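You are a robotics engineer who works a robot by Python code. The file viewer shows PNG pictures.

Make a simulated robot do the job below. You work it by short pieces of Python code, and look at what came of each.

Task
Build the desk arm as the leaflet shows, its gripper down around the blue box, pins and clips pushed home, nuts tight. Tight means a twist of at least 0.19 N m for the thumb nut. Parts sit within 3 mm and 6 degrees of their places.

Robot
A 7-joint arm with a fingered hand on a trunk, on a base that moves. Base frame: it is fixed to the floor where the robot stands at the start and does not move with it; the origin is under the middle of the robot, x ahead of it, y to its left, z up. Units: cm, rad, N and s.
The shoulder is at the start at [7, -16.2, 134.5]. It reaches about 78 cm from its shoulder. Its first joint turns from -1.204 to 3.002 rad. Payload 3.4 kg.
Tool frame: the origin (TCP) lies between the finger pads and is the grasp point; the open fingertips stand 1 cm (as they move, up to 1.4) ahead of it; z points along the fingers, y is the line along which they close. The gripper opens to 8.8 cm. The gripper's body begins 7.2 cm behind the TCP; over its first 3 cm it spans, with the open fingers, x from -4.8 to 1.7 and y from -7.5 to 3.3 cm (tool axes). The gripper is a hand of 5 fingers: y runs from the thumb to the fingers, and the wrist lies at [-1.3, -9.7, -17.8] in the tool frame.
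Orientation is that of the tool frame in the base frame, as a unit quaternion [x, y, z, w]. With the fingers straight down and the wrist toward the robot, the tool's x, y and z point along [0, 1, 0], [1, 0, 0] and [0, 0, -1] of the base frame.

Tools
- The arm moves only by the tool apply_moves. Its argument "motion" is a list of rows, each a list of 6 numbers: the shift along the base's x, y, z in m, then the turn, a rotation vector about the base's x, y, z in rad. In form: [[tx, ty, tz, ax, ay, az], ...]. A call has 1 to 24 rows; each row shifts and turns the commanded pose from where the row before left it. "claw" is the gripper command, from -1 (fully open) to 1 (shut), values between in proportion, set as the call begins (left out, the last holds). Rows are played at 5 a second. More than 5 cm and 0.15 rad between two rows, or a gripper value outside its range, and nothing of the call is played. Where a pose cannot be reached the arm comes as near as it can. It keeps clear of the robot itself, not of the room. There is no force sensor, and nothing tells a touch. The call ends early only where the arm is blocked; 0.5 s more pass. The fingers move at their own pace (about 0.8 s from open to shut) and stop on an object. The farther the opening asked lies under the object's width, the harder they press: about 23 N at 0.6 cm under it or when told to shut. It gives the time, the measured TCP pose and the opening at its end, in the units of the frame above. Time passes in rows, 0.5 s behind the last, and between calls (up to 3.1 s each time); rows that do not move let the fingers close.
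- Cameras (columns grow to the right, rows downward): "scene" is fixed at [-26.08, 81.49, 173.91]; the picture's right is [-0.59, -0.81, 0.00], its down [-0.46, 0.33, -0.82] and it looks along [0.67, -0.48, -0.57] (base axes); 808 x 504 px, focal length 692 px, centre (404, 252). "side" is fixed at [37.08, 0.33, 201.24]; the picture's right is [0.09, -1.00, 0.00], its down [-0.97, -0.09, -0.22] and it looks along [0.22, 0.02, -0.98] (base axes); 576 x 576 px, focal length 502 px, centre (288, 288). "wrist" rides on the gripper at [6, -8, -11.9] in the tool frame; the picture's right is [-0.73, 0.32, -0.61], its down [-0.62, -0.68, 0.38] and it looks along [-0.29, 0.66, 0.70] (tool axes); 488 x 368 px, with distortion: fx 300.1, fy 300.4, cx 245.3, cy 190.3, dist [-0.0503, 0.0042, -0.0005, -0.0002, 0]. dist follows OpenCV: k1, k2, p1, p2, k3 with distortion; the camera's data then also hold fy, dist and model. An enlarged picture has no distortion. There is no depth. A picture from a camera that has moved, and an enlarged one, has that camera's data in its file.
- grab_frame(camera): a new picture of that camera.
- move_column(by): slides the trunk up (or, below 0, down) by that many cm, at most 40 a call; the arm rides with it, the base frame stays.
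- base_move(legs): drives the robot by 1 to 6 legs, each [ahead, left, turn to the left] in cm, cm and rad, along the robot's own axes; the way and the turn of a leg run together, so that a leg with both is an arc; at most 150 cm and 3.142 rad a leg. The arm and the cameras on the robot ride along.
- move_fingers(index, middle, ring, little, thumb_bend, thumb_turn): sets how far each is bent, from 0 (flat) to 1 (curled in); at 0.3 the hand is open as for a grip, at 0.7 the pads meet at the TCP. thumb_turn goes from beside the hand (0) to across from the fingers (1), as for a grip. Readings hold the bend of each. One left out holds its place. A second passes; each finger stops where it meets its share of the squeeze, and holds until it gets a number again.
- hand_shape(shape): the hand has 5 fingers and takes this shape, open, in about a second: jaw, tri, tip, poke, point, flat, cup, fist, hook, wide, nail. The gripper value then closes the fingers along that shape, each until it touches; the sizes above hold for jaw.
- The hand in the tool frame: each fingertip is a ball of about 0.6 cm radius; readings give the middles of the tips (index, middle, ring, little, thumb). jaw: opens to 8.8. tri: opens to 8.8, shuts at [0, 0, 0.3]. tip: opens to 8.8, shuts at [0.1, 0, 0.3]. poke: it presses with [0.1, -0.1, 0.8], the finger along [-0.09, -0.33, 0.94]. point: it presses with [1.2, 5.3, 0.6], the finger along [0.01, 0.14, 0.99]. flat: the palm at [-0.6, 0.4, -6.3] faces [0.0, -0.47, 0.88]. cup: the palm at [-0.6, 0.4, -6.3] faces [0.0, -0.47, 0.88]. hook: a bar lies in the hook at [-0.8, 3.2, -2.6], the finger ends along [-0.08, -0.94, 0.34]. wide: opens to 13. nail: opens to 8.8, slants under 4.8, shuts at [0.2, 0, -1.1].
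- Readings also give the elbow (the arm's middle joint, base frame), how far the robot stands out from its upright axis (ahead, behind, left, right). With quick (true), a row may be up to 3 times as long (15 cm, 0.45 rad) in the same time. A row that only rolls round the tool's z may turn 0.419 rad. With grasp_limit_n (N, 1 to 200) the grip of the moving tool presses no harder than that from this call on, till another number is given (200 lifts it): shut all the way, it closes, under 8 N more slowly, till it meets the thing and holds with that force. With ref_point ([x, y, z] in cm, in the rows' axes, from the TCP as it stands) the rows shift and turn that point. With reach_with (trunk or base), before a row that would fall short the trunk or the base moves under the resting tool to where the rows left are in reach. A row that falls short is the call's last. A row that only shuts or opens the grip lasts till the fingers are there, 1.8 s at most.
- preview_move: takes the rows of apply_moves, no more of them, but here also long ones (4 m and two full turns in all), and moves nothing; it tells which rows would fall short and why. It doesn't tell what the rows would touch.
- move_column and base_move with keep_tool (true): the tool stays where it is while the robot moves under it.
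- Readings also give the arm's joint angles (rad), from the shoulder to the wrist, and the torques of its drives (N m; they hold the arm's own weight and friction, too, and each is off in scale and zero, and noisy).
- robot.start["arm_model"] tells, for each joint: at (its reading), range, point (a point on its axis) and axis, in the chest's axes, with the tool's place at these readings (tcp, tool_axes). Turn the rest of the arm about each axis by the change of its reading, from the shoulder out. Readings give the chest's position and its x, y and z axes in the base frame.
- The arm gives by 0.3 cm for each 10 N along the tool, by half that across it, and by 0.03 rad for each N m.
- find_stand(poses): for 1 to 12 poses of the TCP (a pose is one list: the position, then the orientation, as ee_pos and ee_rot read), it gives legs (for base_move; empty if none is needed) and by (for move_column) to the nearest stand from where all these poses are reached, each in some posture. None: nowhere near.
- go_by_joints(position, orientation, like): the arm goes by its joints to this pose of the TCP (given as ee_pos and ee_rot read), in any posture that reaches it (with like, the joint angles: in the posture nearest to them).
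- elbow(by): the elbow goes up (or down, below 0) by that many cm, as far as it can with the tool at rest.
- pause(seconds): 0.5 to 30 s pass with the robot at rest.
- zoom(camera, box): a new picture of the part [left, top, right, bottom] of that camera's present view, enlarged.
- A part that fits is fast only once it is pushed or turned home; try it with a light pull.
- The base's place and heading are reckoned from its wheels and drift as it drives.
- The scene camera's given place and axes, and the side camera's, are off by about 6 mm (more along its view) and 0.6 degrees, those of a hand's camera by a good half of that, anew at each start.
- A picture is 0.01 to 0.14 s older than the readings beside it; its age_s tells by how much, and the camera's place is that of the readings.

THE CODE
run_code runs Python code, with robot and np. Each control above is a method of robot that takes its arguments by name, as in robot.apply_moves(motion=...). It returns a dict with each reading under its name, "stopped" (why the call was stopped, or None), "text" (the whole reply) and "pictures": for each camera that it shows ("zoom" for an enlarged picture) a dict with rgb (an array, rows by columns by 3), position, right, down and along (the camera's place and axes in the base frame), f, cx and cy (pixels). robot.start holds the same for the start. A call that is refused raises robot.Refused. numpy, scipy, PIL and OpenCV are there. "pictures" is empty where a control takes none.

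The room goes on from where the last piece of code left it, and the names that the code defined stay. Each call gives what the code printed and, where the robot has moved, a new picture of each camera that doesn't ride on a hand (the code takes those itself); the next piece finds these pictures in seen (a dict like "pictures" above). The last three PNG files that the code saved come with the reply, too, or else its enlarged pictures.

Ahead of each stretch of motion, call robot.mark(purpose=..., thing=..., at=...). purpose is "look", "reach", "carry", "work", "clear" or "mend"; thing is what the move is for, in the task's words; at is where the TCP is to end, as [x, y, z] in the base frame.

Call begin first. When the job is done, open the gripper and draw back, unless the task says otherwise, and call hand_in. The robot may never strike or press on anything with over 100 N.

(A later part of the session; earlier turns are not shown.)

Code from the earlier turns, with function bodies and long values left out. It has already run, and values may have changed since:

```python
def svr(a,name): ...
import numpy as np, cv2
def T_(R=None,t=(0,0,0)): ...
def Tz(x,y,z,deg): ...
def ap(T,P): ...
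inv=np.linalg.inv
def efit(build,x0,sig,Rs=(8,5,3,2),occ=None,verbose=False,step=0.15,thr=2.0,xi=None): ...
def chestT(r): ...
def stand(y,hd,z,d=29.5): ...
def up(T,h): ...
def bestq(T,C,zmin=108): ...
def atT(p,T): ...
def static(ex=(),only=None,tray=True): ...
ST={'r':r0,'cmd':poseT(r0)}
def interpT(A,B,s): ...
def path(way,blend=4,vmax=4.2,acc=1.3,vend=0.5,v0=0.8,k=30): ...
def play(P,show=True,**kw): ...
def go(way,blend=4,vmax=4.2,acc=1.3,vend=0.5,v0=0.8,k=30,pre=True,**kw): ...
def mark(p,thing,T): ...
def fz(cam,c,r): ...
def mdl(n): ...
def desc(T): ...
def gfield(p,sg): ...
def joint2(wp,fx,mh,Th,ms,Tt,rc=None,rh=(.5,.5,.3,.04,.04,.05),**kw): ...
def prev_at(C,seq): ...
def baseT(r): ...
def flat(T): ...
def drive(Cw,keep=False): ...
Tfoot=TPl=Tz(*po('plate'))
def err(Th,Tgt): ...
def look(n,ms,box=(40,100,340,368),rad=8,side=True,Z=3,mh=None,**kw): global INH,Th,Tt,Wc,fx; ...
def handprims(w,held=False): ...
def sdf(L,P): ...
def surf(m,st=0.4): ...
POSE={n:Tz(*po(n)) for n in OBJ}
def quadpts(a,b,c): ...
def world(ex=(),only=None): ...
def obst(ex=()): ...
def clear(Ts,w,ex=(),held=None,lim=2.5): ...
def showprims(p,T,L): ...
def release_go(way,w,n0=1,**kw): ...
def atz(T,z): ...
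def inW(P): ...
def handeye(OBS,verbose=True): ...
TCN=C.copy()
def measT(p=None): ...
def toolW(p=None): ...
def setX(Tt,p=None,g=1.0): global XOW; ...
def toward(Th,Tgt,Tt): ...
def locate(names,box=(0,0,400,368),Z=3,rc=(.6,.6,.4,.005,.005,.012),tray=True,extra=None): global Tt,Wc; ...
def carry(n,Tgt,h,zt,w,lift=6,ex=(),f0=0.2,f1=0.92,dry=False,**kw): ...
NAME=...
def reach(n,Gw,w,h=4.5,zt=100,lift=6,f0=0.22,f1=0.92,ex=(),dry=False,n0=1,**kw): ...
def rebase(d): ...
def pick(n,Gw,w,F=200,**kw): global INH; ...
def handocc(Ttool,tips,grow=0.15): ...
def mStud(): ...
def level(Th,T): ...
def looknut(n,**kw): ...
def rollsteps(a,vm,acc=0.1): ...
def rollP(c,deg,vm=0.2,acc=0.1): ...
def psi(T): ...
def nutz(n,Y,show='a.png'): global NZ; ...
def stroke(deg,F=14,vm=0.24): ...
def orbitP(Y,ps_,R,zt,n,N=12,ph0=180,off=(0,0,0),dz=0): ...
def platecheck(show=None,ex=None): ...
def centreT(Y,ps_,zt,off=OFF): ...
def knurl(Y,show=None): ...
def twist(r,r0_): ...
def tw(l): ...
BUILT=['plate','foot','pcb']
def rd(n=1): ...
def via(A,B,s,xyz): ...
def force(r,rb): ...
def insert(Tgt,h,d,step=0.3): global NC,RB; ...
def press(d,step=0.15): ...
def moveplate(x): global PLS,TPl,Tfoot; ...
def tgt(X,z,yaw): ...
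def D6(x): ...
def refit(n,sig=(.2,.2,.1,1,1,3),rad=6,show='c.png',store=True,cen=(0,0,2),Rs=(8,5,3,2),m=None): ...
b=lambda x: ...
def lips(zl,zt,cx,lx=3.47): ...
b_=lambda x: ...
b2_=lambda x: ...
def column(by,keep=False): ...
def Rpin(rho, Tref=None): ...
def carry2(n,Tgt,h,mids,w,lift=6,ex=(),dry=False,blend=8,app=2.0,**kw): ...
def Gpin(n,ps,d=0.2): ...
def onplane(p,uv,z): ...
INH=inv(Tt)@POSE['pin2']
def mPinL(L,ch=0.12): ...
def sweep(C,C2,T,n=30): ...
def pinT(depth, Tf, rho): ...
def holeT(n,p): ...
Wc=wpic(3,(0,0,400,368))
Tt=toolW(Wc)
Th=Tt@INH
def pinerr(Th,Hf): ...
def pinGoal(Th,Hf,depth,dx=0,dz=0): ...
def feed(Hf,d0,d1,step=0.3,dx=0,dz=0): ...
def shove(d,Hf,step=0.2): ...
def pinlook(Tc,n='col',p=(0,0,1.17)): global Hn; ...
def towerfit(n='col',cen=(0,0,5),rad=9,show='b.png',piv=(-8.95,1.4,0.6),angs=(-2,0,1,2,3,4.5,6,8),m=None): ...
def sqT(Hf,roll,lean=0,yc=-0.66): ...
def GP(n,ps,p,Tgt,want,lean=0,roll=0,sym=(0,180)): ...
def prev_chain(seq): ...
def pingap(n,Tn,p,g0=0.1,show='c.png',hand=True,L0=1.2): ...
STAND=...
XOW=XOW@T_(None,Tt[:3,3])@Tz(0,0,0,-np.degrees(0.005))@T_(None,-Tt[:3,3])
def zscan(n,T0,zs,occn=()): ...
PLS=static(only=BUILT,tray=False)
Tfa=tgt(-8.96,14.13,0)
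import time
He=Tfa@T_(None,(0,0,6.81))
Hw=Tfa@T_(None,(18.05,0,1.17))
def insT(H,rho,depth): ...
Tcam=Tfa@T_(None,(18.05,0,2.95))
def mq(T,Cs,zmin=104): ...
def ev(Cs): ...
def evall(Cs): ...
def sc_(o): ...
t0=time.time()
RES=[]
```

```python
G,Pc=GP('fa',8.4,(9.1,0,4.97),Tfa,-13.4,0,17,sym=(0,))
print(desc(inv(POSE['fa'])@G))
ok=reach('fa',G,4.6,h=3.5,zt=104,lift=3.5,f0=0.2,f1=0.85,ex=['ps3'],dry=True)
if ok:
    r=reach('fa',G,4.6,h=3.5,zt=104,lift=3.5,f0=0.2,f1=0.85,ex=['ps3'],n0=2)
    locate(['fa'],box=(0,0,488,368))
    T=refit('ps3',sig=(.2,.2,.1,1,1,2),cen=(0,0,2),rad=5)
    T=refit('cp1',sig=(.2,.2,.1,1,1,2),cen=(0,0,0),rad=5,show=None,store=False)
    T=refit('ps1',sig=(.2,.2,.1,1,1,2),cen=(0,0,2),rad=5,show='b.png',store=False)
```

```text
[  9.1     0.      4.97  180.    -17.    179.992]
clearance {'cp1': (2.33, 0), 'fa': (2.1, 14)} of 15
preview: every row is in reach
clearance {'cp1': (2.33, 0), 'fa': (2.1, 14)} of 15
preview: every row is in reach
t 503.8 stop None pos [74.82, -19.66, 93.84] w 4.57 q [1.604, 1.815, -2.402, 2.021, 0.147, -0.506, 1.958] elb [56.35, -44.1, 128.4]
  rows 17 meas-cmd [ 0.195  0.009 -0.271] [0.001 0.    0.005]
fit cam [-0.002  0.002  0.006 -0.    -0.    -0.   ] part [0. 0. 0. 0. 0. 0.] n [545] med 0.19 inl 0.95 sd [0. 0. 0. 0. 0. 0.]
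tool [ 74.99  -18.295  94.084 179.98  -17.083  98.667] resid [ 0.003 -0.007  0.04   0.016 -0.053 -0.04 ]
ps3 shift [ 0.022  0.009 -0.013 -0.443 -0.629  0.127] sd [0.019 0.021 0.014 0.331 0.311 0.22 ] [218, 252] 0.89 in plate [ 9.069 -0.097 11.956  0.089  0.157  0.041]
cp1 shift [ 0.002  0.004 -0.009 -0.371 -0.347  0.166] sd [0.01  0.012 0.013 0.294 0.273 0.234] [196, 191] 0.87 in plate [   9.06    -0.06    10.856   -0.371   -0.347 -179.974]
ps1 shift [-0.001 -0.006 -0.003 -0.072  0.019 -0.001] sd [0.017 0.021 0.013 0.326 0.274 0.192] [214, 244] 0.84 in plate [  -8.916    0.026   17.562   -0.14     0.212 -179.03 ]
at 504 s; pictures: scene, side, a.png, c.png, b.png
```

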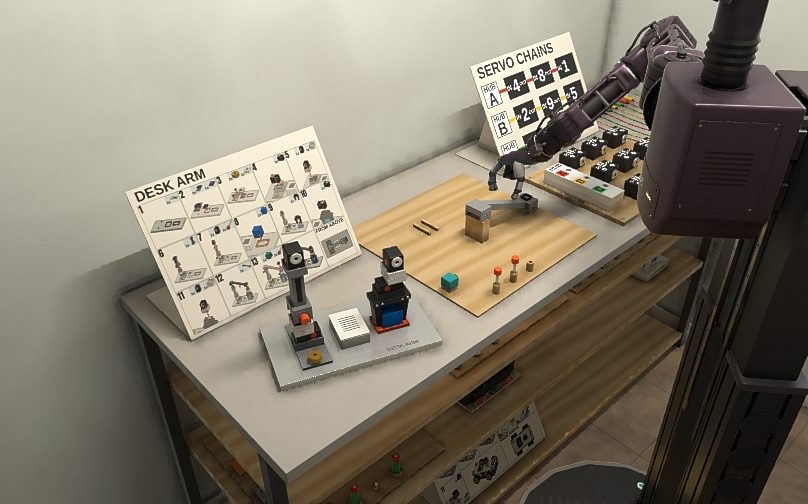

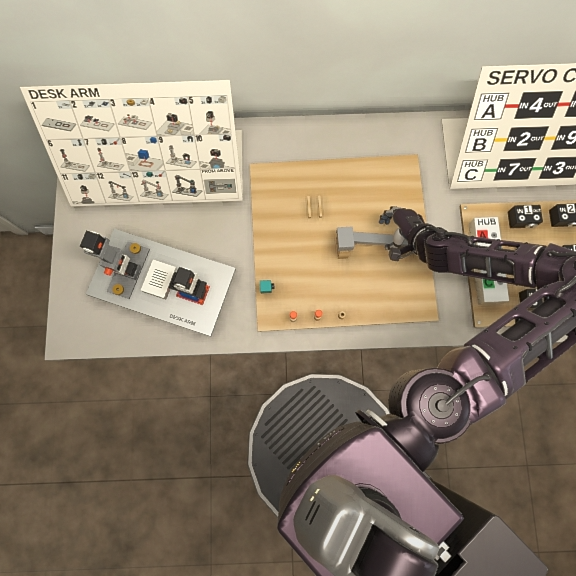

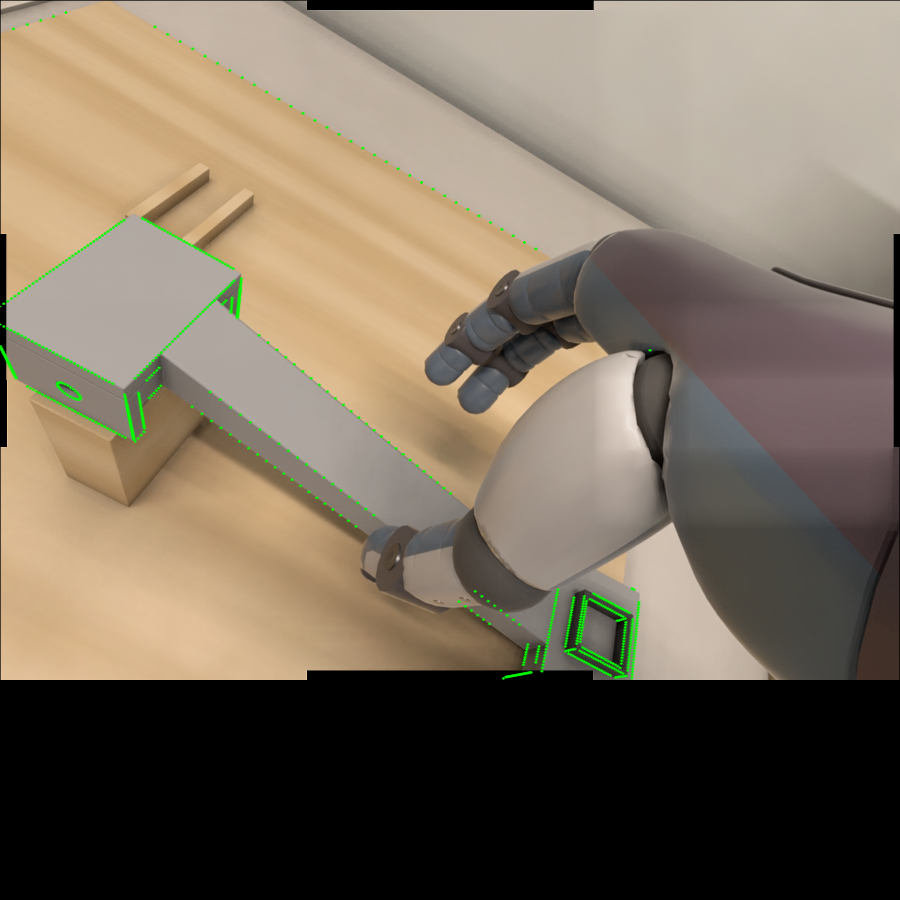

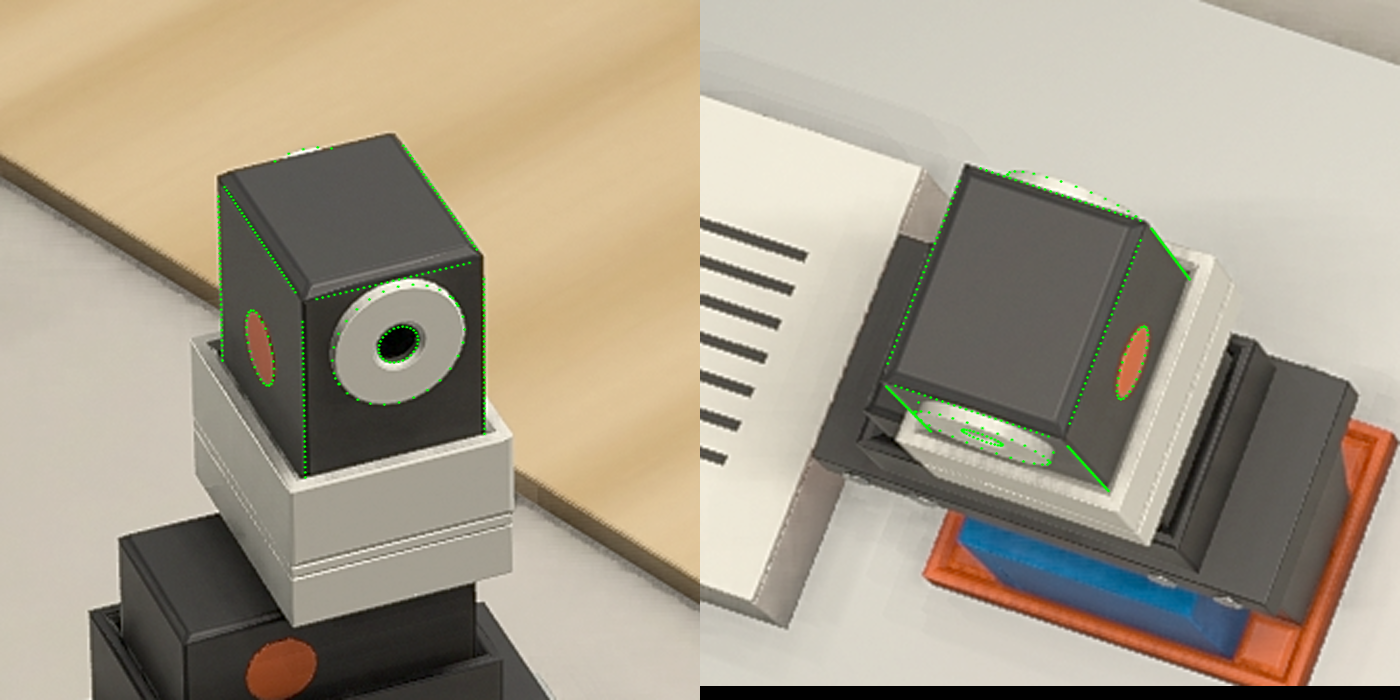

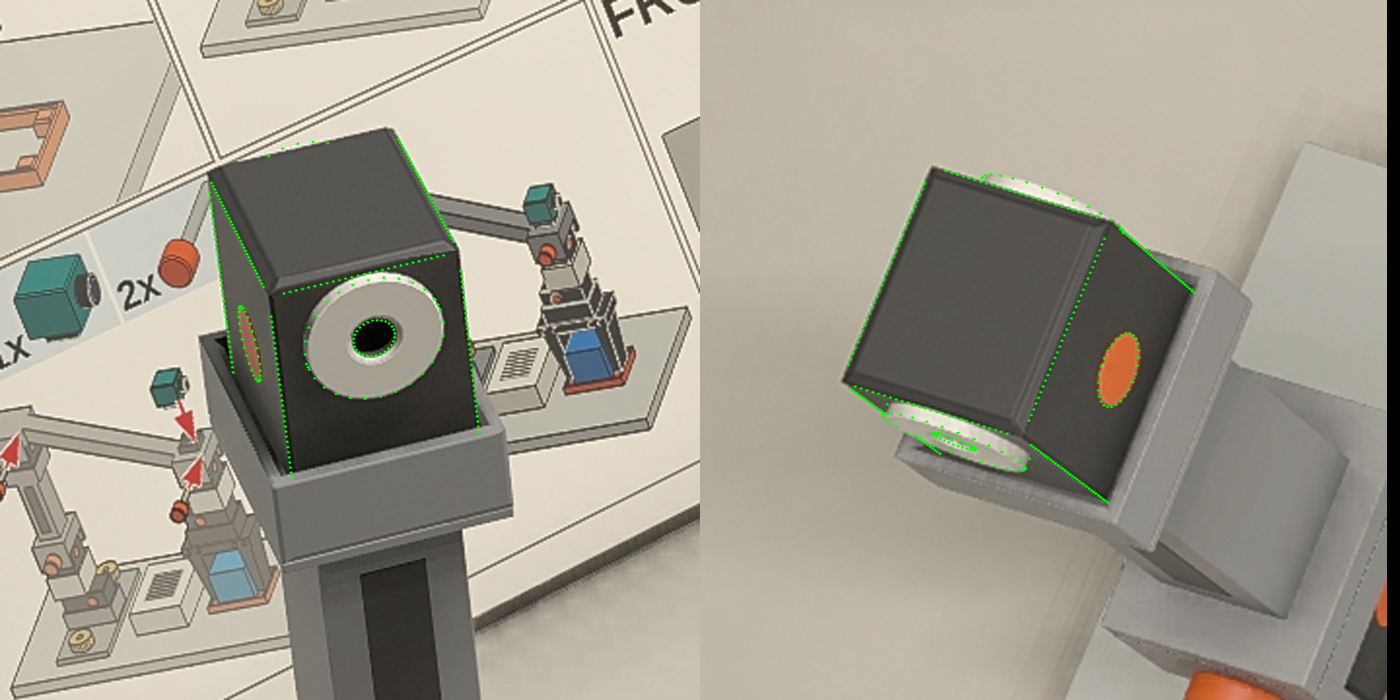

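```python
mark('reach',NAME['fa'],XOW@G)
r=pick('fa',G,4.4)
for y,hd,d in ((38,20,41),(38,15,41),(40,20,40),(38,25,40)):
  for z in (136,139,142,145):
    o=evall(stand(y,hd,z,d));print(y,hd,d,z,sc_(o),o)
print({k:v for k,v in ST['r'].items() if 'stand' in k or 'out' in k})
```

```text
preview: every row is in reach
t 505.0 stop None pos [74.59, -19.69, 90.71] w 4.42 q [1.599, 1.676, -2.576, 1.934, -0.199, -0.517, 2.398] elb [59.16, -41.69, 128.4]
  rows 3 meas-cmd [ 0.252 -0.015 -0.017] [ 0.004 -0.     0.004]
t 506.5 stop None pos [74.61, -19.7, 90.7] w 1.6 q [1.599, 1.676, -2.576, 1.934, -0.199, -0.517, 2.396] elb [59.16, -41.69, 128.4]
  tips [[0.71, 1.18, 0.31], [-0.81, 1.11, 0.25], [-2.14, -0.49, -4.81], [-3.02, -0.71, -5.28], [0.02, -1.78, 0.24]]
38 20 41 136 0.32 {'fa': 0.44, 'e': (0.71, -60), 'w': (0.72, -60), 'pin0': (0.99, 30), 'pin1': (0.86, -30), 'camG': 0.96, 'camP': 0.32, 'sqE': (0.68, 40), 'sqW': (0.71, 40)}
38 20 41 139 0.32 {'fa': 0.49, 'e': (0.71, -60), 'w': (0.71, -90), 'pin0': (1.06, 0), 'pin1': (0.92, -30), 'camG': 0.78, 'camP': 0.32, 'sqE': (0.69, 40), 'sqW': (0.8, 40)}
38 20 41 142 0.38 {'fa': 0.5, 'e': (0.65, -60), 'w': (0.78, -90), 'pin0': (1.03, 0), 'pin1': (0.93, -30), 'camG': 0.5, 'camP': 0.38, 'sqE': (0.73, 40), 'sqW': (0.89, 40)}
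38 20 41 145 -1.0 {'fa': 0.56, 'e': (0.7, -120), 'w': (0.81, -90), 'pin0': (0.85, 0), 'pin1': (0.72, -30), 'camG': -1.0, 'camP': 0.43, 'sqE': (0.78, 40), 'sqW': (1.0, 40)}
38 15 41 136 0.31 {'fa': 0.48, 'e': (0.71, -60), 'w': (0.79, -60), 'pin0': (0.99, 0), 'pin1': (1.01, 0), 'camG': 0.92, 'camP': 0.31, 'sqE': (0.69, 40), 'sqW': (0.74, 40)}
38 15 41 139 0.36 {'fa': 0.49, 'e': (0.7, -60), 'w': (0.73, -90), 'pin0': (1.07, 0), 'pin1': (0.86, 0), 'camG': 0.73, 'camP': 0.36, 'sqE': (0.72, 40), 'sqW': (0.83, 40)}
38 15 41 142 0.37 {'fa': 0.53, 'e': (0.66, -120), 'w': (0.87, -90), 'pin0': (1.01, 0), 'pin1': (0.91, -30), 'camG': 0.4, 'camP': 0.37, 'sqE': (0.74, 40), 'sqW': (0.92, 40)}
38 15 41 145 -1.0 {'fa': 0.56, 'e': (0.69, -120), 'w': (0.89, -90), 'pin0': (0.83, 0), 'pin1': (0.69, -30), 'camG': -1.0, 'camP': 0.42, 'sqE': (0.79, 40), 'sqW': (1.03, 40)}
40 20 40 136 0.29 {'fa': 0.46, 'e': (0.7, -60), 'w': (0.68, -60), 'pin0': (0.94, 0), 'pin1': (0.95, -30), 'camG': 0.93, 'camP': 0.29, 'sqE': (0.66, 40), 'sqW': (0.72, 40)}
40 20 40 139 0.35 {'fa': 0.5, 'e': (0.74, -60), 'w': (0.71, -90), 'pin0': (1.04, 0), 'pin1': (0.97, -30), 'camG': 0.75, 'camP': 0.35, 'sqE': (0.71, 40), 'sqW': (0.8, 40)}
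40 20 40 142 0.41 {'fa': 0.53, 'e': (0.68, -60), 'w': (0.75, -90), 'pin0': (0.98, 0), 'pin1': (0.87, -30), 'camG': 0.44, 'camP': 0.41, 'sqE': (0.75, 40), 'sqW': (0.9, 40)}
40 20 40 145 -1.0 {'fa': 0.58, 'e': (0.7, -120), 'w': (0.77, -90), 'pin0': (0.88, -30), 'pin1': (0.65, -60), 'camG': -1.0, 'camP': 0.42, 'sqE': (0.8, 40), 'sqW': (1.0, 40)}
38 25 40 136 0.26 {'fa': 0.42, 'e': (0.68, -60), 'w': (0.62, -60), 'pin0': (0.93, 30), 'pin1': (0.9, 0), 'camG': 1.05, 'camP': 0.26, 'sqE': (0.6, 40), 'sqW': (0.65, 40)}
38 25 40 139 0.32 {'fa': 0.45, 'e': (0.69, -60), 'w': (0.65, -90), 'pin0': (0.66, 0), 'pin1': (0.99, -30), 'camG': 0.89, 'camP': 0.32, 'sqE': (0.66, 40), 'sqW': (0.74, 40)}
38 25 40 142 0.36 {'fa': 0.48, 'e': (0.66, -60), 'w': (0.68, -90), 'pin0': (0.89, 0), 'pin1': (0.99, -30), 'camG': 0.66, 'camP': 0.36, 'sqE': (0.7, 40), 'sqW': (0.83, 40)}
38 25 40 145 -1.0 {'fa': 0.53, 'e': (0.68, -120), 'w': (0.71, -90), 'pin0': (0.91, 0), 'pin1': (0.8, -30), 'camG': -1.0, 'camP': 0.38, 'sqE': (0.74, 40), 'sqW': (0.94, 40)}
{"joints allow a turn about the tool's z of": [2.793, -0.175], 'stands out': [34.9, 26.1, 26.1, 53.5]}
at 507 s; pictures: scene, side
```

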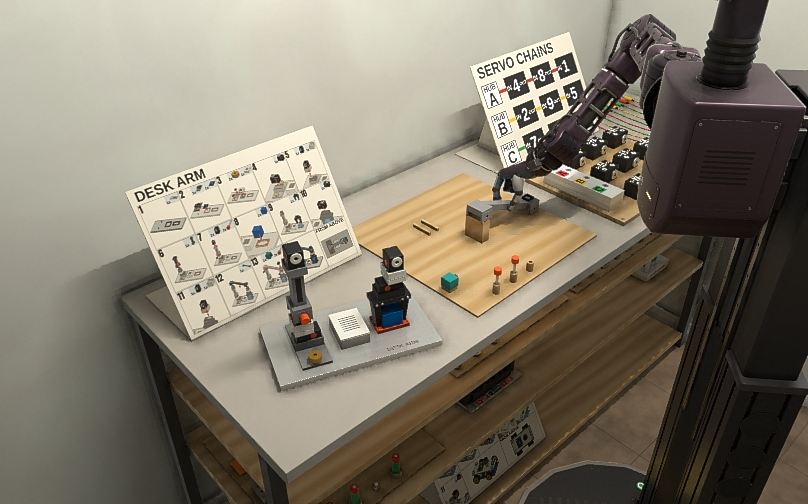

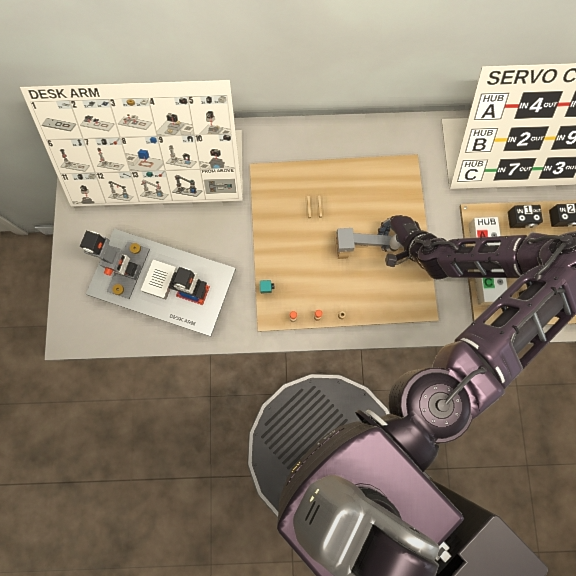

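```python
ms=static(only=['cam'],tray=True)
look('fa',ms,box=(0,0,488,368),rad=14);err(Th,POSE['fa'])
p=fz('scene',Tt[:3,3],5);p2=fz('side',Tt[:3,3],5)
svr(np.hstack([cv2.resize(q['rgb'],(650,650),interpolation=cv2.INTER_CUBIC) for q in (p,p2)]),'b.png')
```

```text
fit cam [ 0.08  -0.051  0.035 -0.003  0.001 -0.002] part [-0.007  0.006 -0.04   0.001  0.    -0.   ] n [31, 489, 724, 126] med 0.37 inl 0.87 sd [0.019 0.006 0.016 0.001 0.002 0.001]
in hand [   7.259   -0.303    7.415 -179.992   17.134 -179.816] was [  7.249  -0.001   7.413 179.997  17.    179.991]
tool-XOW residual [-0.324  0.354  0.224]
error in target frame (cm,deg) [-0.353 -0.608  0.289 -0.223  0.075 -0.143]
at 507 s; pictures: a.png, b.png
```

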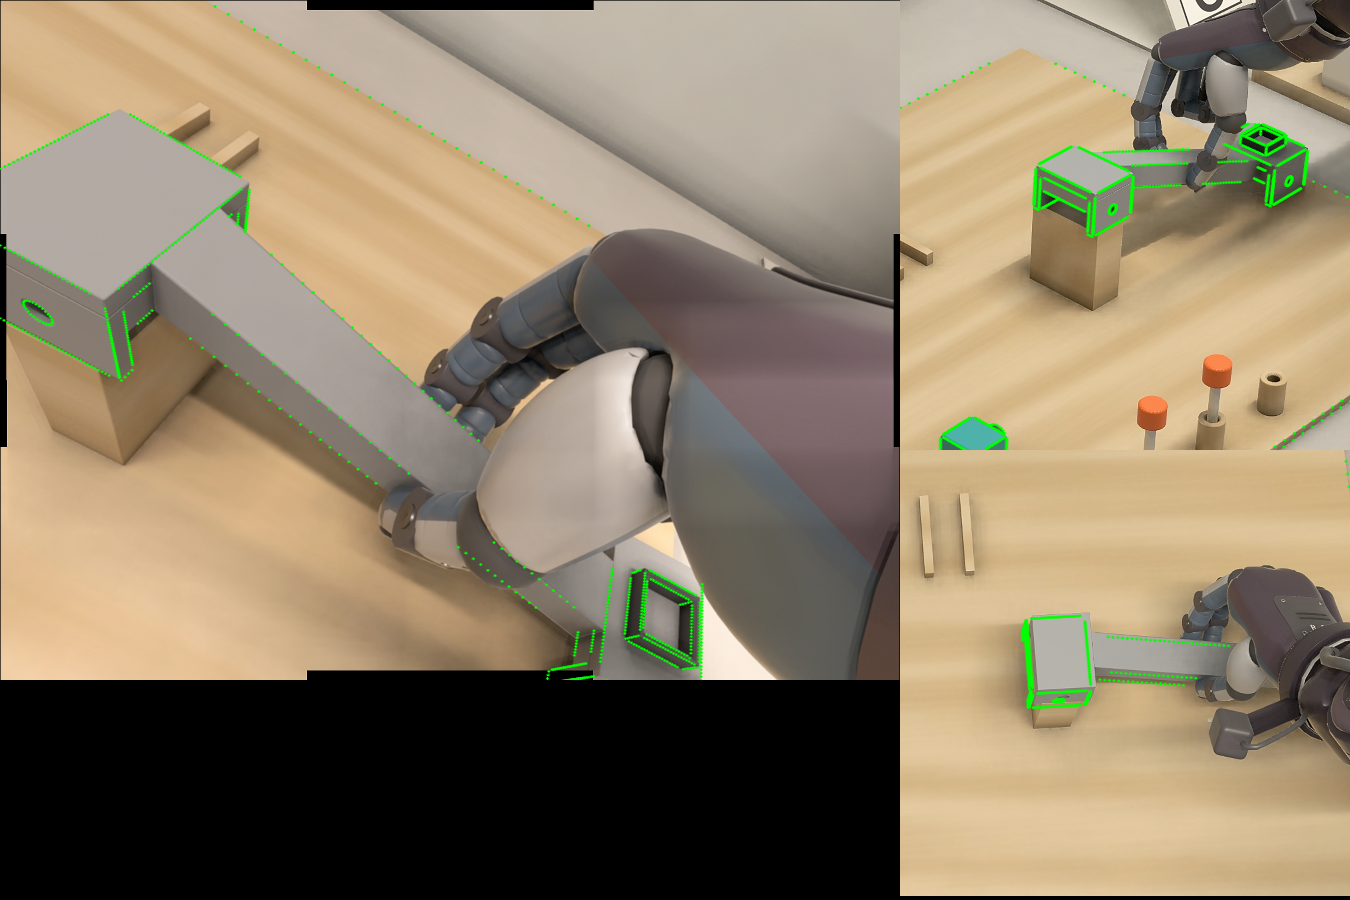

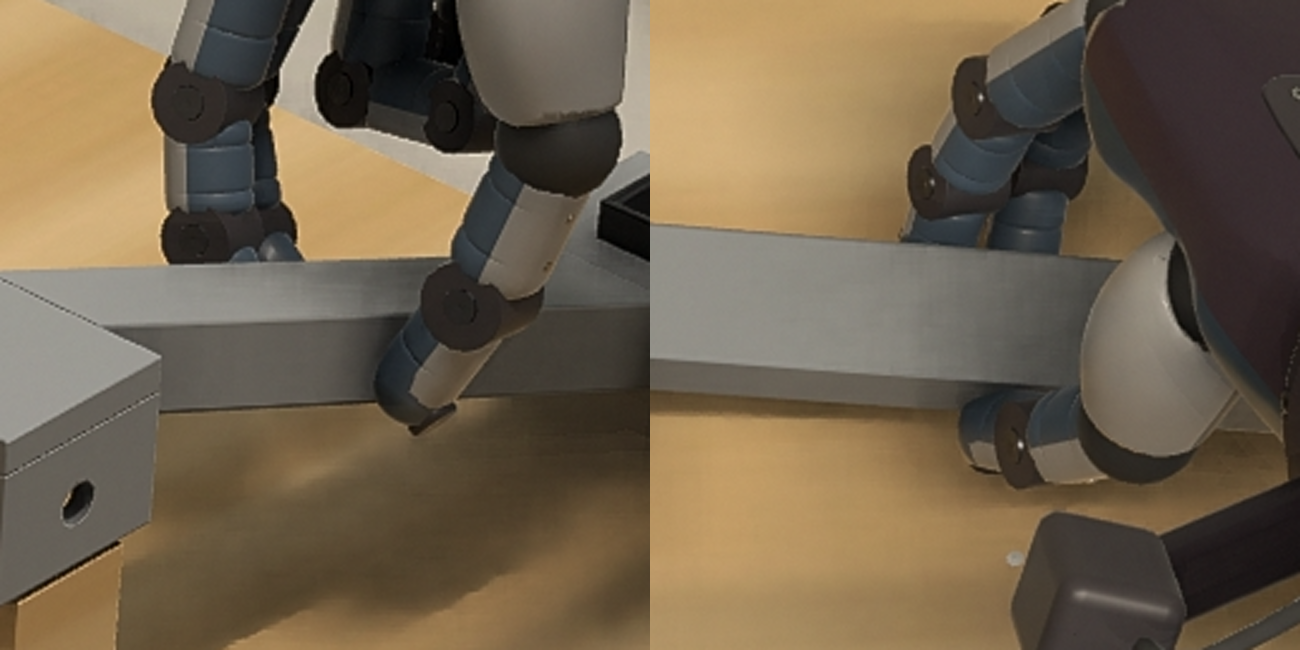

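```python
C=inv(XOW)@chestT(ST['r']);print(desc(C))
Tn=toolW();LIFT=10.0
CQ=stand(38,20,C[2,3]+LIFT,41);print(desc(CQ))
held=mdl('fa').moved(INH)
S=sweep(up(C,LIFT),CQ,up(Tn,LIFT));print([tuple(T[:3,3].round(0)) for T in S[::4]],desc(S[-1]))
clear(S,2.0,['fa'],held=held,lim=6)
a=ap(inv(TPl)@POSE['ps1'],(0,0,3.37));b_=ap(inv(TPl)@POSE['ps3'],(0,0,3.37));print(a,b_)
yaw=np.degrees(np.arctan2(b_[1]-a[1],b_[0]-a[0]));mid=(a+b_)/2
Tfa=TPl@Tz(mid[0],mid[1],mid[2],yaw)@T_(None,(-9.025,0,-(6.81+1.17)/2));print(desc(inv(TPl)@Tfa))
Hh=up(Tfa,3.2)@inv(INH);c=S[-1]
way=[via(c,Hh,0.35,(49,10,112)),via(c,Hh,0.9,(59.5,28,112.5)),up(Hh,1.5),Hh]
print(desc(Hh));P=path([c]+way,8,4.4,1.3,.6);clear(P,2.0,['fa'],held=held,lim=6)
print(prev_chain([(up(C,LIFT),up(Tn,LIFT))]+[(CQ,T) for T in [c]+way+[up(Hh,-3.4)]]))
```

```text
[ 21.385 -13.118 130.958   0.13    0.037  48.11 ]
[  2.326  38.    140.958   0.      0.     20.   ]
[(np.float64(75.0), np.float64(-18.0), np.float64(101.0)), (np.float64(70.0), np.float64(-16.0), np.float64(101.0)), (np.float64(66.0), np.float64(-12.0), np.float64(101.0)), (np.float64(62.0), np.float64(-9.0), np.float64(101.0)), (np.float64(58.0), np.float64(-5.0), np.float64(101.0)), (np.float64(54.0), np.float64(-1.0), np.float64(101.0)), (np.float64(51.0), np.float64(3.0), np.float64(101.0)), (np.float64(48.0), np.float64(7.0), np.float64(101.0))] [ 46.878   8.279 100.79  179.982 -17.142  70.159]
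clearance {'pin1': (5.21, 21)} of 30
[-8.929  0.016 20.934] [ 9.078 -0.103 15.326]
[-8.95   0.016 14.14   0.     0.    -0.376]
[ 61.68   32.287 108.811 179.952 -17.134  76.368]
clearance {'ps1': (0.93, 11), 'ps3': (0.91, 11), 'cp1': (4.01, 11), 'col': (4.05, 11)} of 12
every row is in reach
at 507 s; pictures: scene, side
```

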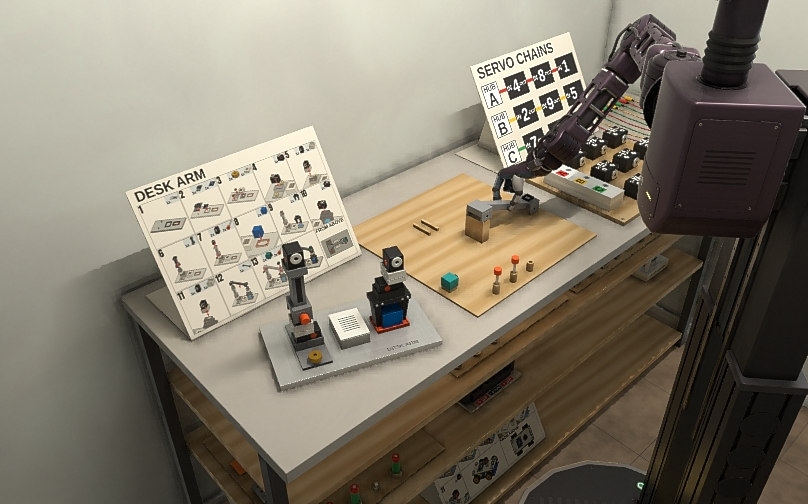

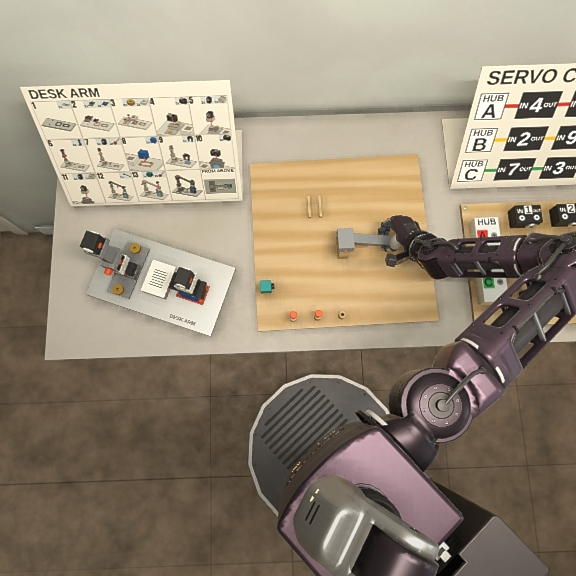

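```python
mark('carry',NAME['fa'],XOW@Tfa@inv(INH))
r=column(LIFT)
r=drive(CQ);STAND+=1
look('fa',static(only=BUILT+['cam','pin0','pin1'],tray=True),box=(0,0,488,368),rad=14,rc=(1,1,.4,.006,.006,.02),rh=(.1,.1,.1,.01,.01,.01))
print(desc(Th),desc(Tt))
```

```text
t 508.2 stop None pos [74.58, -19.59, 100.45] w 1.25 q [1.576, 1.67, -2.559, 1.934, -0.208, -0.518, 2.41] elb [59.69, -41.12, 138.28]
chest dz 9.879999999999995 meas-cmd before [ 0.003 -0.    -0.     0.004 -0.     0.002] after [ 0.002  0.001 -0.003  0.004 -0.     0.002]
leg [12.896771858926538, 53.49176727610724, -0.4906139991047787]
t 511.5 stop None pos [47.05, 6.93, 100.51] w 1.24 q [1.574, 1.672, -2.555, 1.934, -0.202, -0.515, 2.405] elb [23.25, -4.91, 138.68]
[3.1, 37.69, 0.331] [3.18, 37.39, 140.86]
meas-cmd [np.float64(0.0012488715089477864), np.float64(-0.0016638153182788073), np.float64(-0.002173403531236602), np.float64(0.005797933871352639), np.float64(0.000582949954562303), np.float64(0.0027639444873251372)]
fit cam [ 0.013 -0.024  0.008  0.001  0.     0.001] part [-0.017  0.012 -0.035 -0.001  0.004  0.001] n [410, 486, 331, 607] med 0.39 inl 0.84 sd [0.014 0.006 0.01  0.001 0.001 0.001]
in hand [  7.185  -0.404   7.482 179.216  17.628 179.455] was [   7.259   -0.303    7.415 -179.992   17.134 -179.816]
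tool-XOW residual [ 0.062 -0.34   0.075]
[  49.609   16.173   95.637   -0.68    -0.361 -109.848] [  46.831    7.517  100.648 -179.94   -17.267   69.614]
at 511 s; pictures: scene, side, a.png
```

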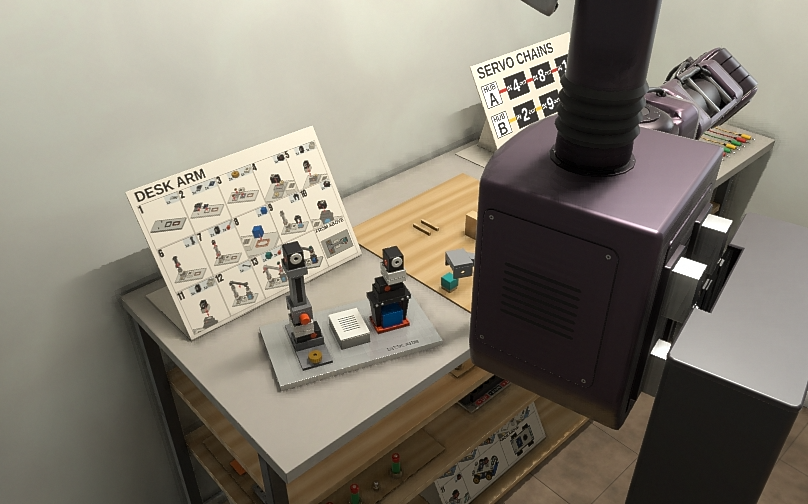

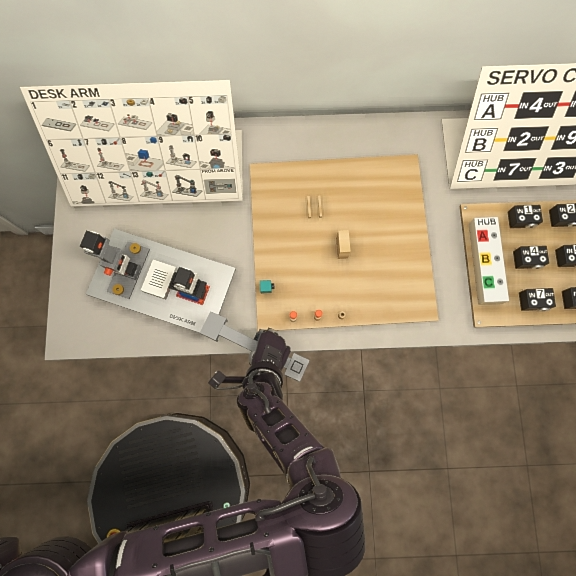

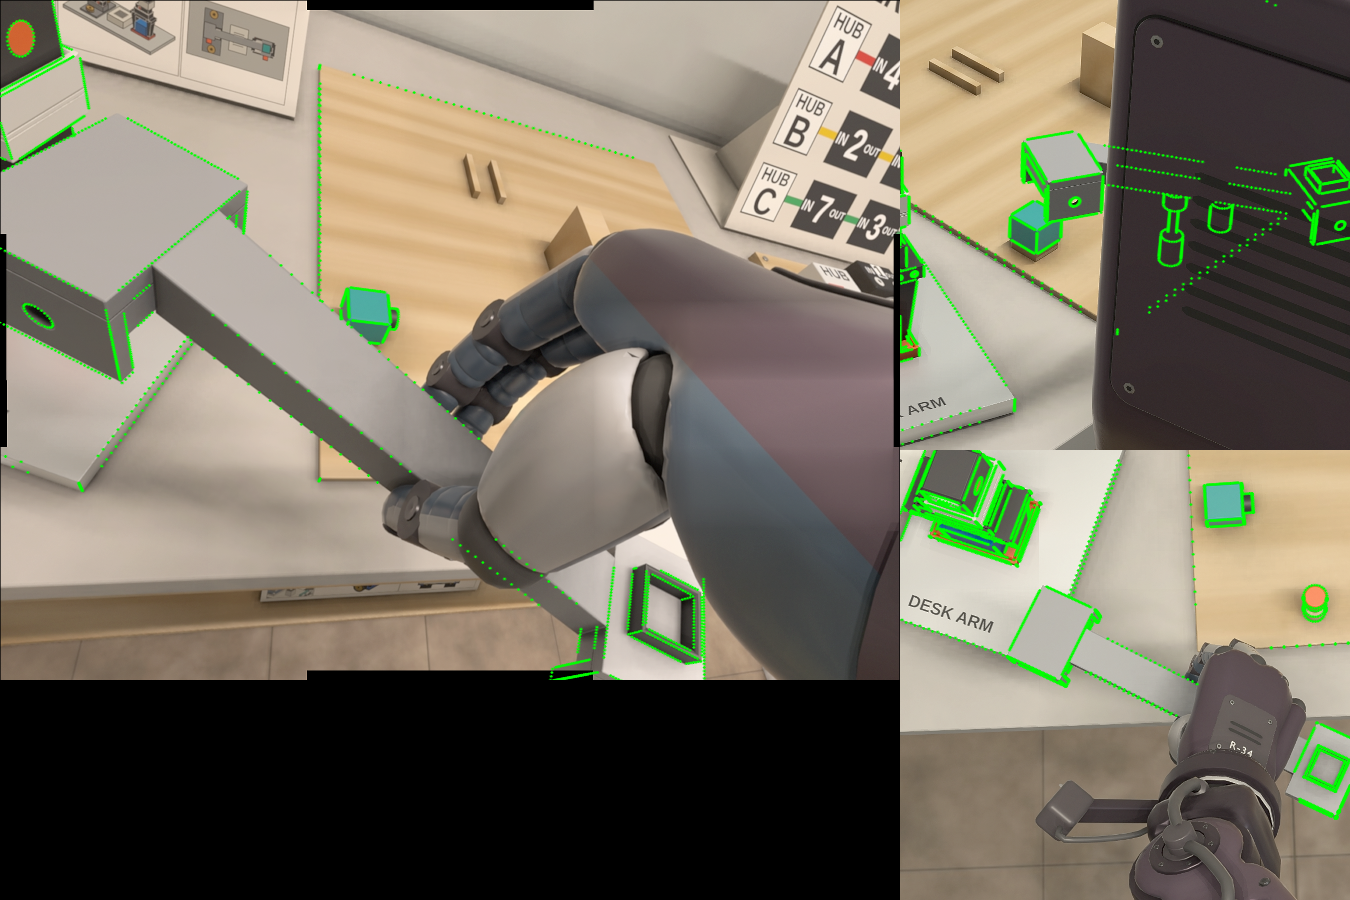

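```python
print(ST['r']['fingertips'])
setX(Tt,Wc)
c=ST['cmd'];Hh=XOW@up(Tfa,3.2)@inv(INH)
way=[via(c,Hh,0.35,(49,10,112)),via(c,Hh,0.9,(59.5,27.5,112.5)),up(Hh,1.5),Hh]
P=path([c]+way,8,4.4,1.3,.6);res=clear(inW(P),2.0,['fa'],held=mdl('fa').moved(INH),lim=6)
if min(v[0] for v in res.values())>0.7:
    r=go(way,blend=8,vmax=4.0,acc=1.1,vend=.6)
    look('fa',PLS,box=(0,0,488,368),rad=15,rc=(.6,.6,.4,.006,.006,.015),rh=(.1,.1,.1,.01,.01,.01));err(Th,Tfa)
    print(ST['r']['fingertips'])
```

```text
[[0.71, 1.05, 0.35], [-0.67, 1.09, 0.32], [-2.1, -0.46, -5.48], [-3.08, -0.47, -5.96], [-0.12, -1.69, 0.2]]
clearance {'ps1': (0.93, 11), 'ps3': (0.91, 11), 'cp1': (4.01, 11), 'col': (4.05, 11)} of 12
preview: every row is in reach
t 515.1 stop None pos [62.52, 31.34, 108.47] w 1.24 q [1.332, 1.033, -1.812, 1.826, 0.531, -0.951, 1.957] elb [39.24, 6.98, 135.88]
  rows 13 meas-cmd [ 0.246 -0.13  -0.225] [ 0.002 -0.003  0.001]
fit cam [ 0.032  0.018 -0.034 -0.001  0.001 -0.001] part [ 0.082 -0.001  0.159  0.    -0.016 -0.011] n [1931, 247, 556, 474] med 0.49 inl 0.74 sd [0.016 0.007 0.012 0.001 0.002 0.001]
in hand [   7.339   -0.416    7.283  179.614   16.862 -179.084] was [  7.185  -0.404   7.482 179.216  17.628 179.455]
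tool-XOW residual [0.122 0.116 0.076]
error in target frame (cm,deg) [-0.169  0.333  3.35   0.156  0.881 -1.449]
[[0.78, 1.05, 0.3], [-0.96, 1.13, 0.2], [-2.1, -0.46, -5.48], [-3.08, -0.47, -5.96], [-0.04, -1.84, 0.23]]
at 515 s; pictures: scene, side, a.png
```

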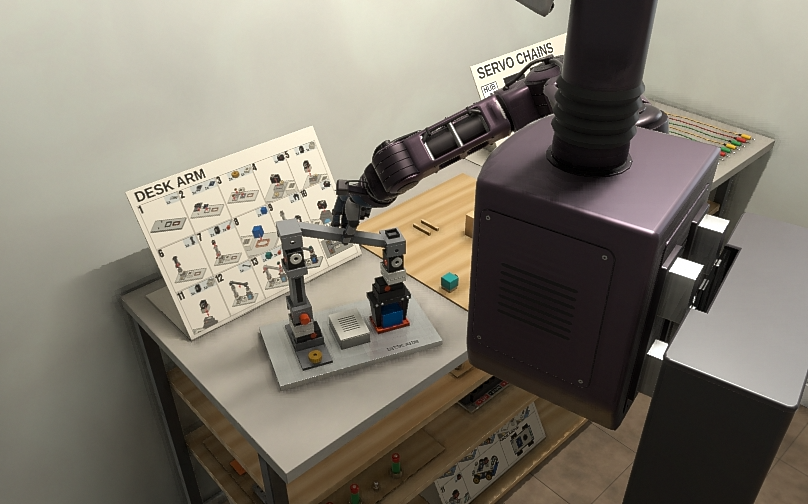

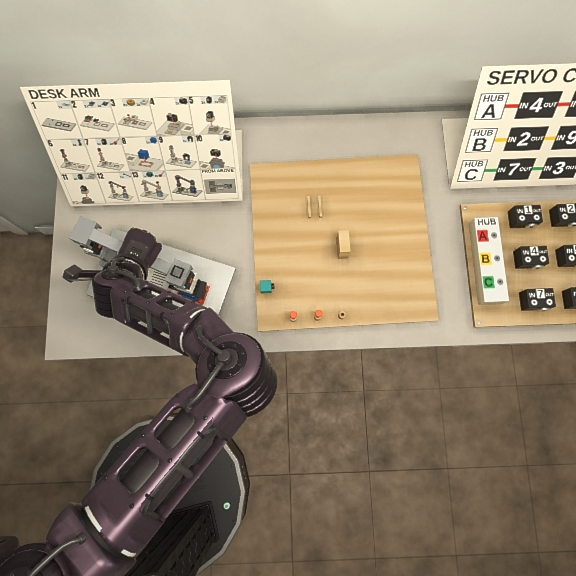

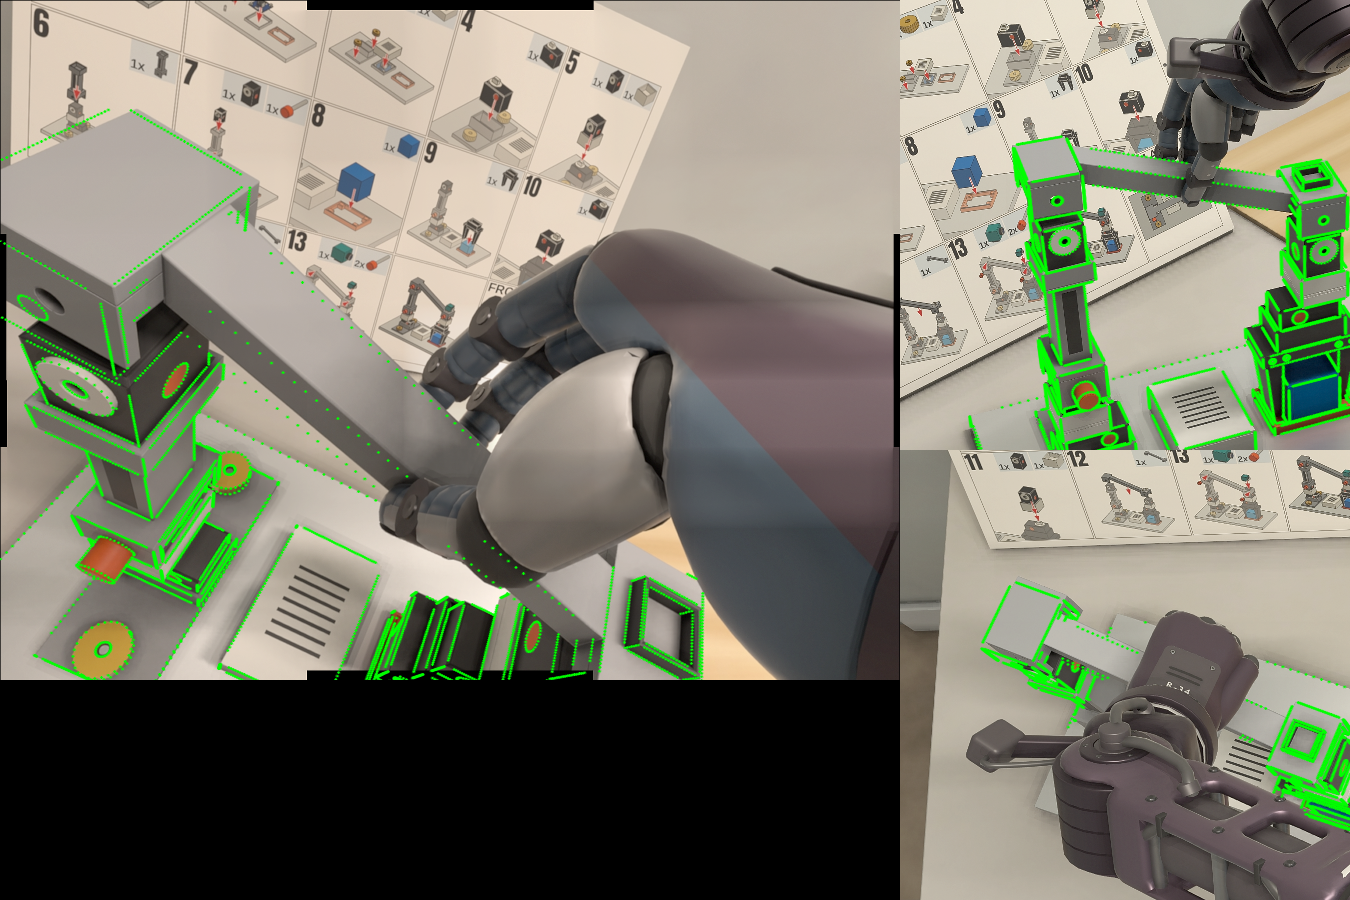

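```python
def fitheld(n,starts,cen=(9,0,5)):
    p=atT(Wc[0] if isinstance(Wc,list) else Wc,Tt@TCN);ho=handocc(Tt,ST['r']['fingertips'],0.15);m=mdl(n);out=[]
    for s in starts:
        T0=Tt@INH@T_(None,cen)@D6(np.array(s,float))
        bb=lambda x:[(p,m.moved(T0@D6(x)@T_(None,-np.array(cen))),ho)]
        x,i=efit(bb,np.zeros(6),(.3,.3,.3,2,2,2),Rs=(14,9,6,4,3,2));T=T0@D6(x)@T_(None,-np.array(cen))
        out.append((sum(i['n'])*i['inl'],T,i['n'],i['inl']))
    out.sort(key=lambda a:-a[0])
    for a in out[:4]: print(round(a[0]),a[2],round(a[3],2),desc(inv(Tt)@a[1]))
    return out[0][1]
T=fitheld('fa',[(0,0,0,0,a,b_) for a in (-1,0,1) for b_ in (-2,0,2)])
INH=inv(Tt)@T
look('fa',PLS,box=(0,0,488,368),rad=15,rc=(.6,.6,.4,.006,.006,.015),rh=None);err(Th,Tfa)
def ends(Th):
    for nm,p in (('elbow',(0,0,6.81)),('wrist',(18.05,0,1.17))): print(nm,(ap(inv(Tfa)@Th,p)-p).round(3))
ends(Th)
```

```text
332 [467] 0.71 [   7.188   -0.069    7.481  179.442   17.528 -177.844]
329 [466] 0.71 [   7.188   -0.069    7.481  179.44    17.526 -177.845]
213 [339] 0.63 [   7.331   -0.051    7.084 -179.083   15.912 -177.492]
198 [296] 0.67 [   7.32    -0.213    7.185 -178.887   16.451 -178.802]
fit cam [ 0.031  0.028 -0.02  -0.001  0.001 -0.001] part [ 0.013  0.009 -0.014 -0.001  0.001 -0.001] n [1939, 480, 736, 767] med 0.42 inl 0.79 sd [0.01  0.004 0.008 0.001 0.001 0.001]
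in hand [   7.195   -0.059    7.498  179.412   17.599 -177.775] was [   7.188   -0.069    7.481  179.442   17.528 -177.844]
tool-XOW residual [0.127 0.123 0.069]
error in target frame (cm,deg) [-0.1    0.699  3.096 -0.461  0.134 -2.735]
elbow [-0.081  0.753  3.096]
wrist [-0.117 -0.153  3.054]
at 515 s; pictures: a.png
```

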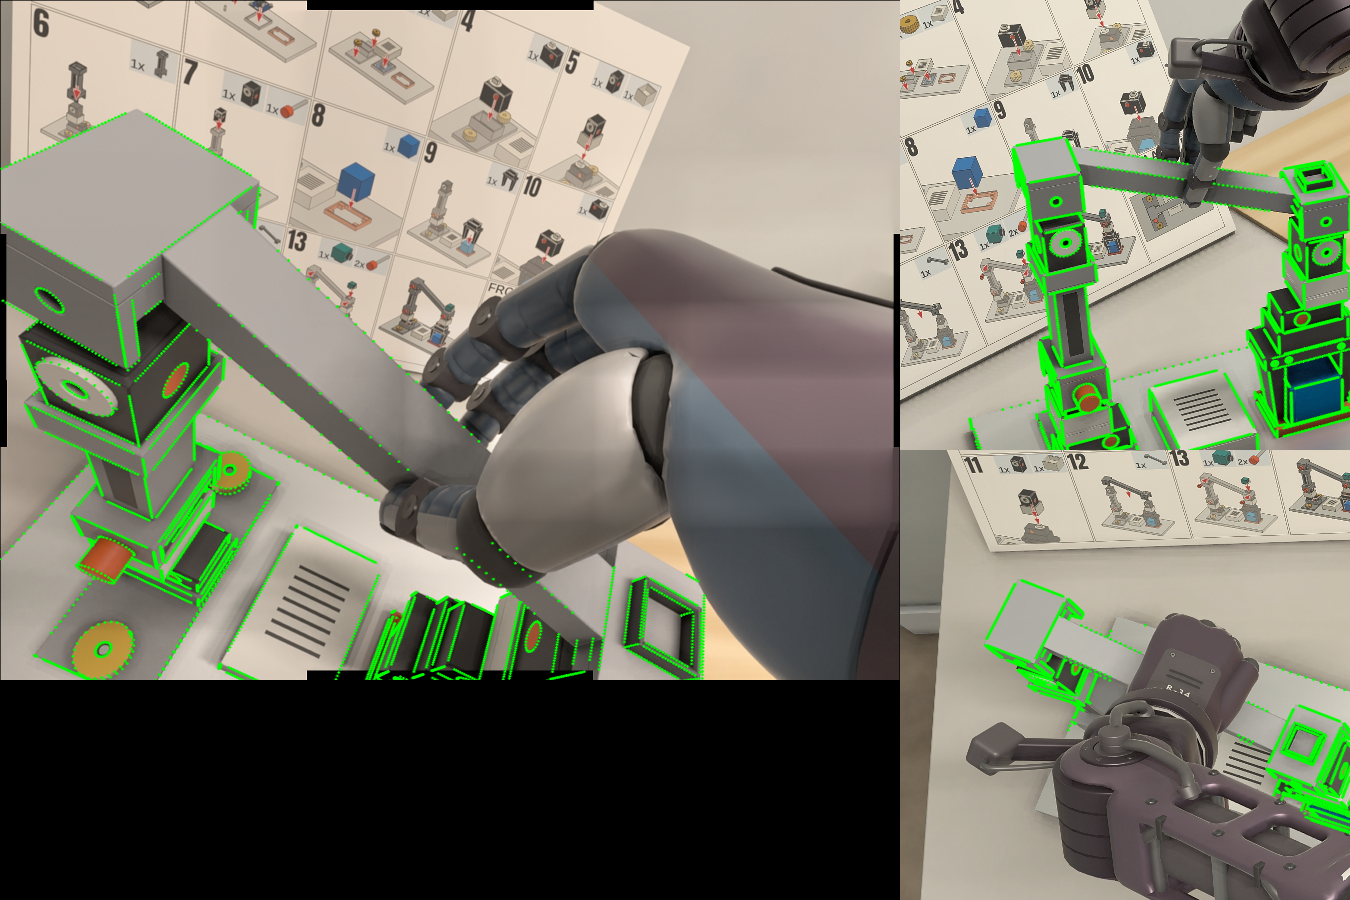

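```python
mark('work',NAME['fa'],toward(Th,Tfa,Tt))
N=toward(Th,up(Tfa,2.65),Tt)
r=play([interpT(ST['cmd'],N,s) for s in (.25,.55,.85,1)])
def lookfa():
    look('fa',PLS,box=(0,0,488,368),rad=15,rc=(.3,.3,.3,.004,.004,.008),rh=(.2,.2,.2,.02,.02,.03));err(Th,Tfa);ends(Th);print(ST['r']['fingertips'])
lookfa()
```

```text
t 516.2 stop None pos [62.07, 31.41, 108.25] w 1.24 q [1.323, 1.047, -1.819, 1.836, 0.513, -0.915, 1.929] elb [39.19, 6.31, 135.56]
  rows 4 meas-cmd [ 0.11  -0.057 -0.022] [0.005 0.    0.002]
fit cam [ 0.006  0.005  0.021 -0.    -0.    -0.   ] part [-0.025  0.005 -0.016  0.     0.002  0.001] n [1953, 486, 753, 744] med 0.40 inl 0.80 sd [0.011 0.004 0.008 0.001 0.001 0.001]
in hand [   7.171   -0.099    7.492  179.494   17.586 -178.145] was [   7.195   -0.059    7.498  179.412   17.599 -177.775]
tool-XOW residual [0.073 0.028 0.021]
error in target frame (cm,deg) [ 0.068 -0.194  2.745 -0.019  0.072  0.273]
elbow [ 0.077 -0.192  2.745]
wrist [ 0.069 -0.108  2.722]
[[0.78, 1.05, 0.3], [-0.96, 1.13, 0.2], [-2.1, -0.46, -5.48], [-3.08, -0.47, -5.96], [-0.03, -1.7, 0.18]]
at 516 s; pictures: scene, side, a.png
```

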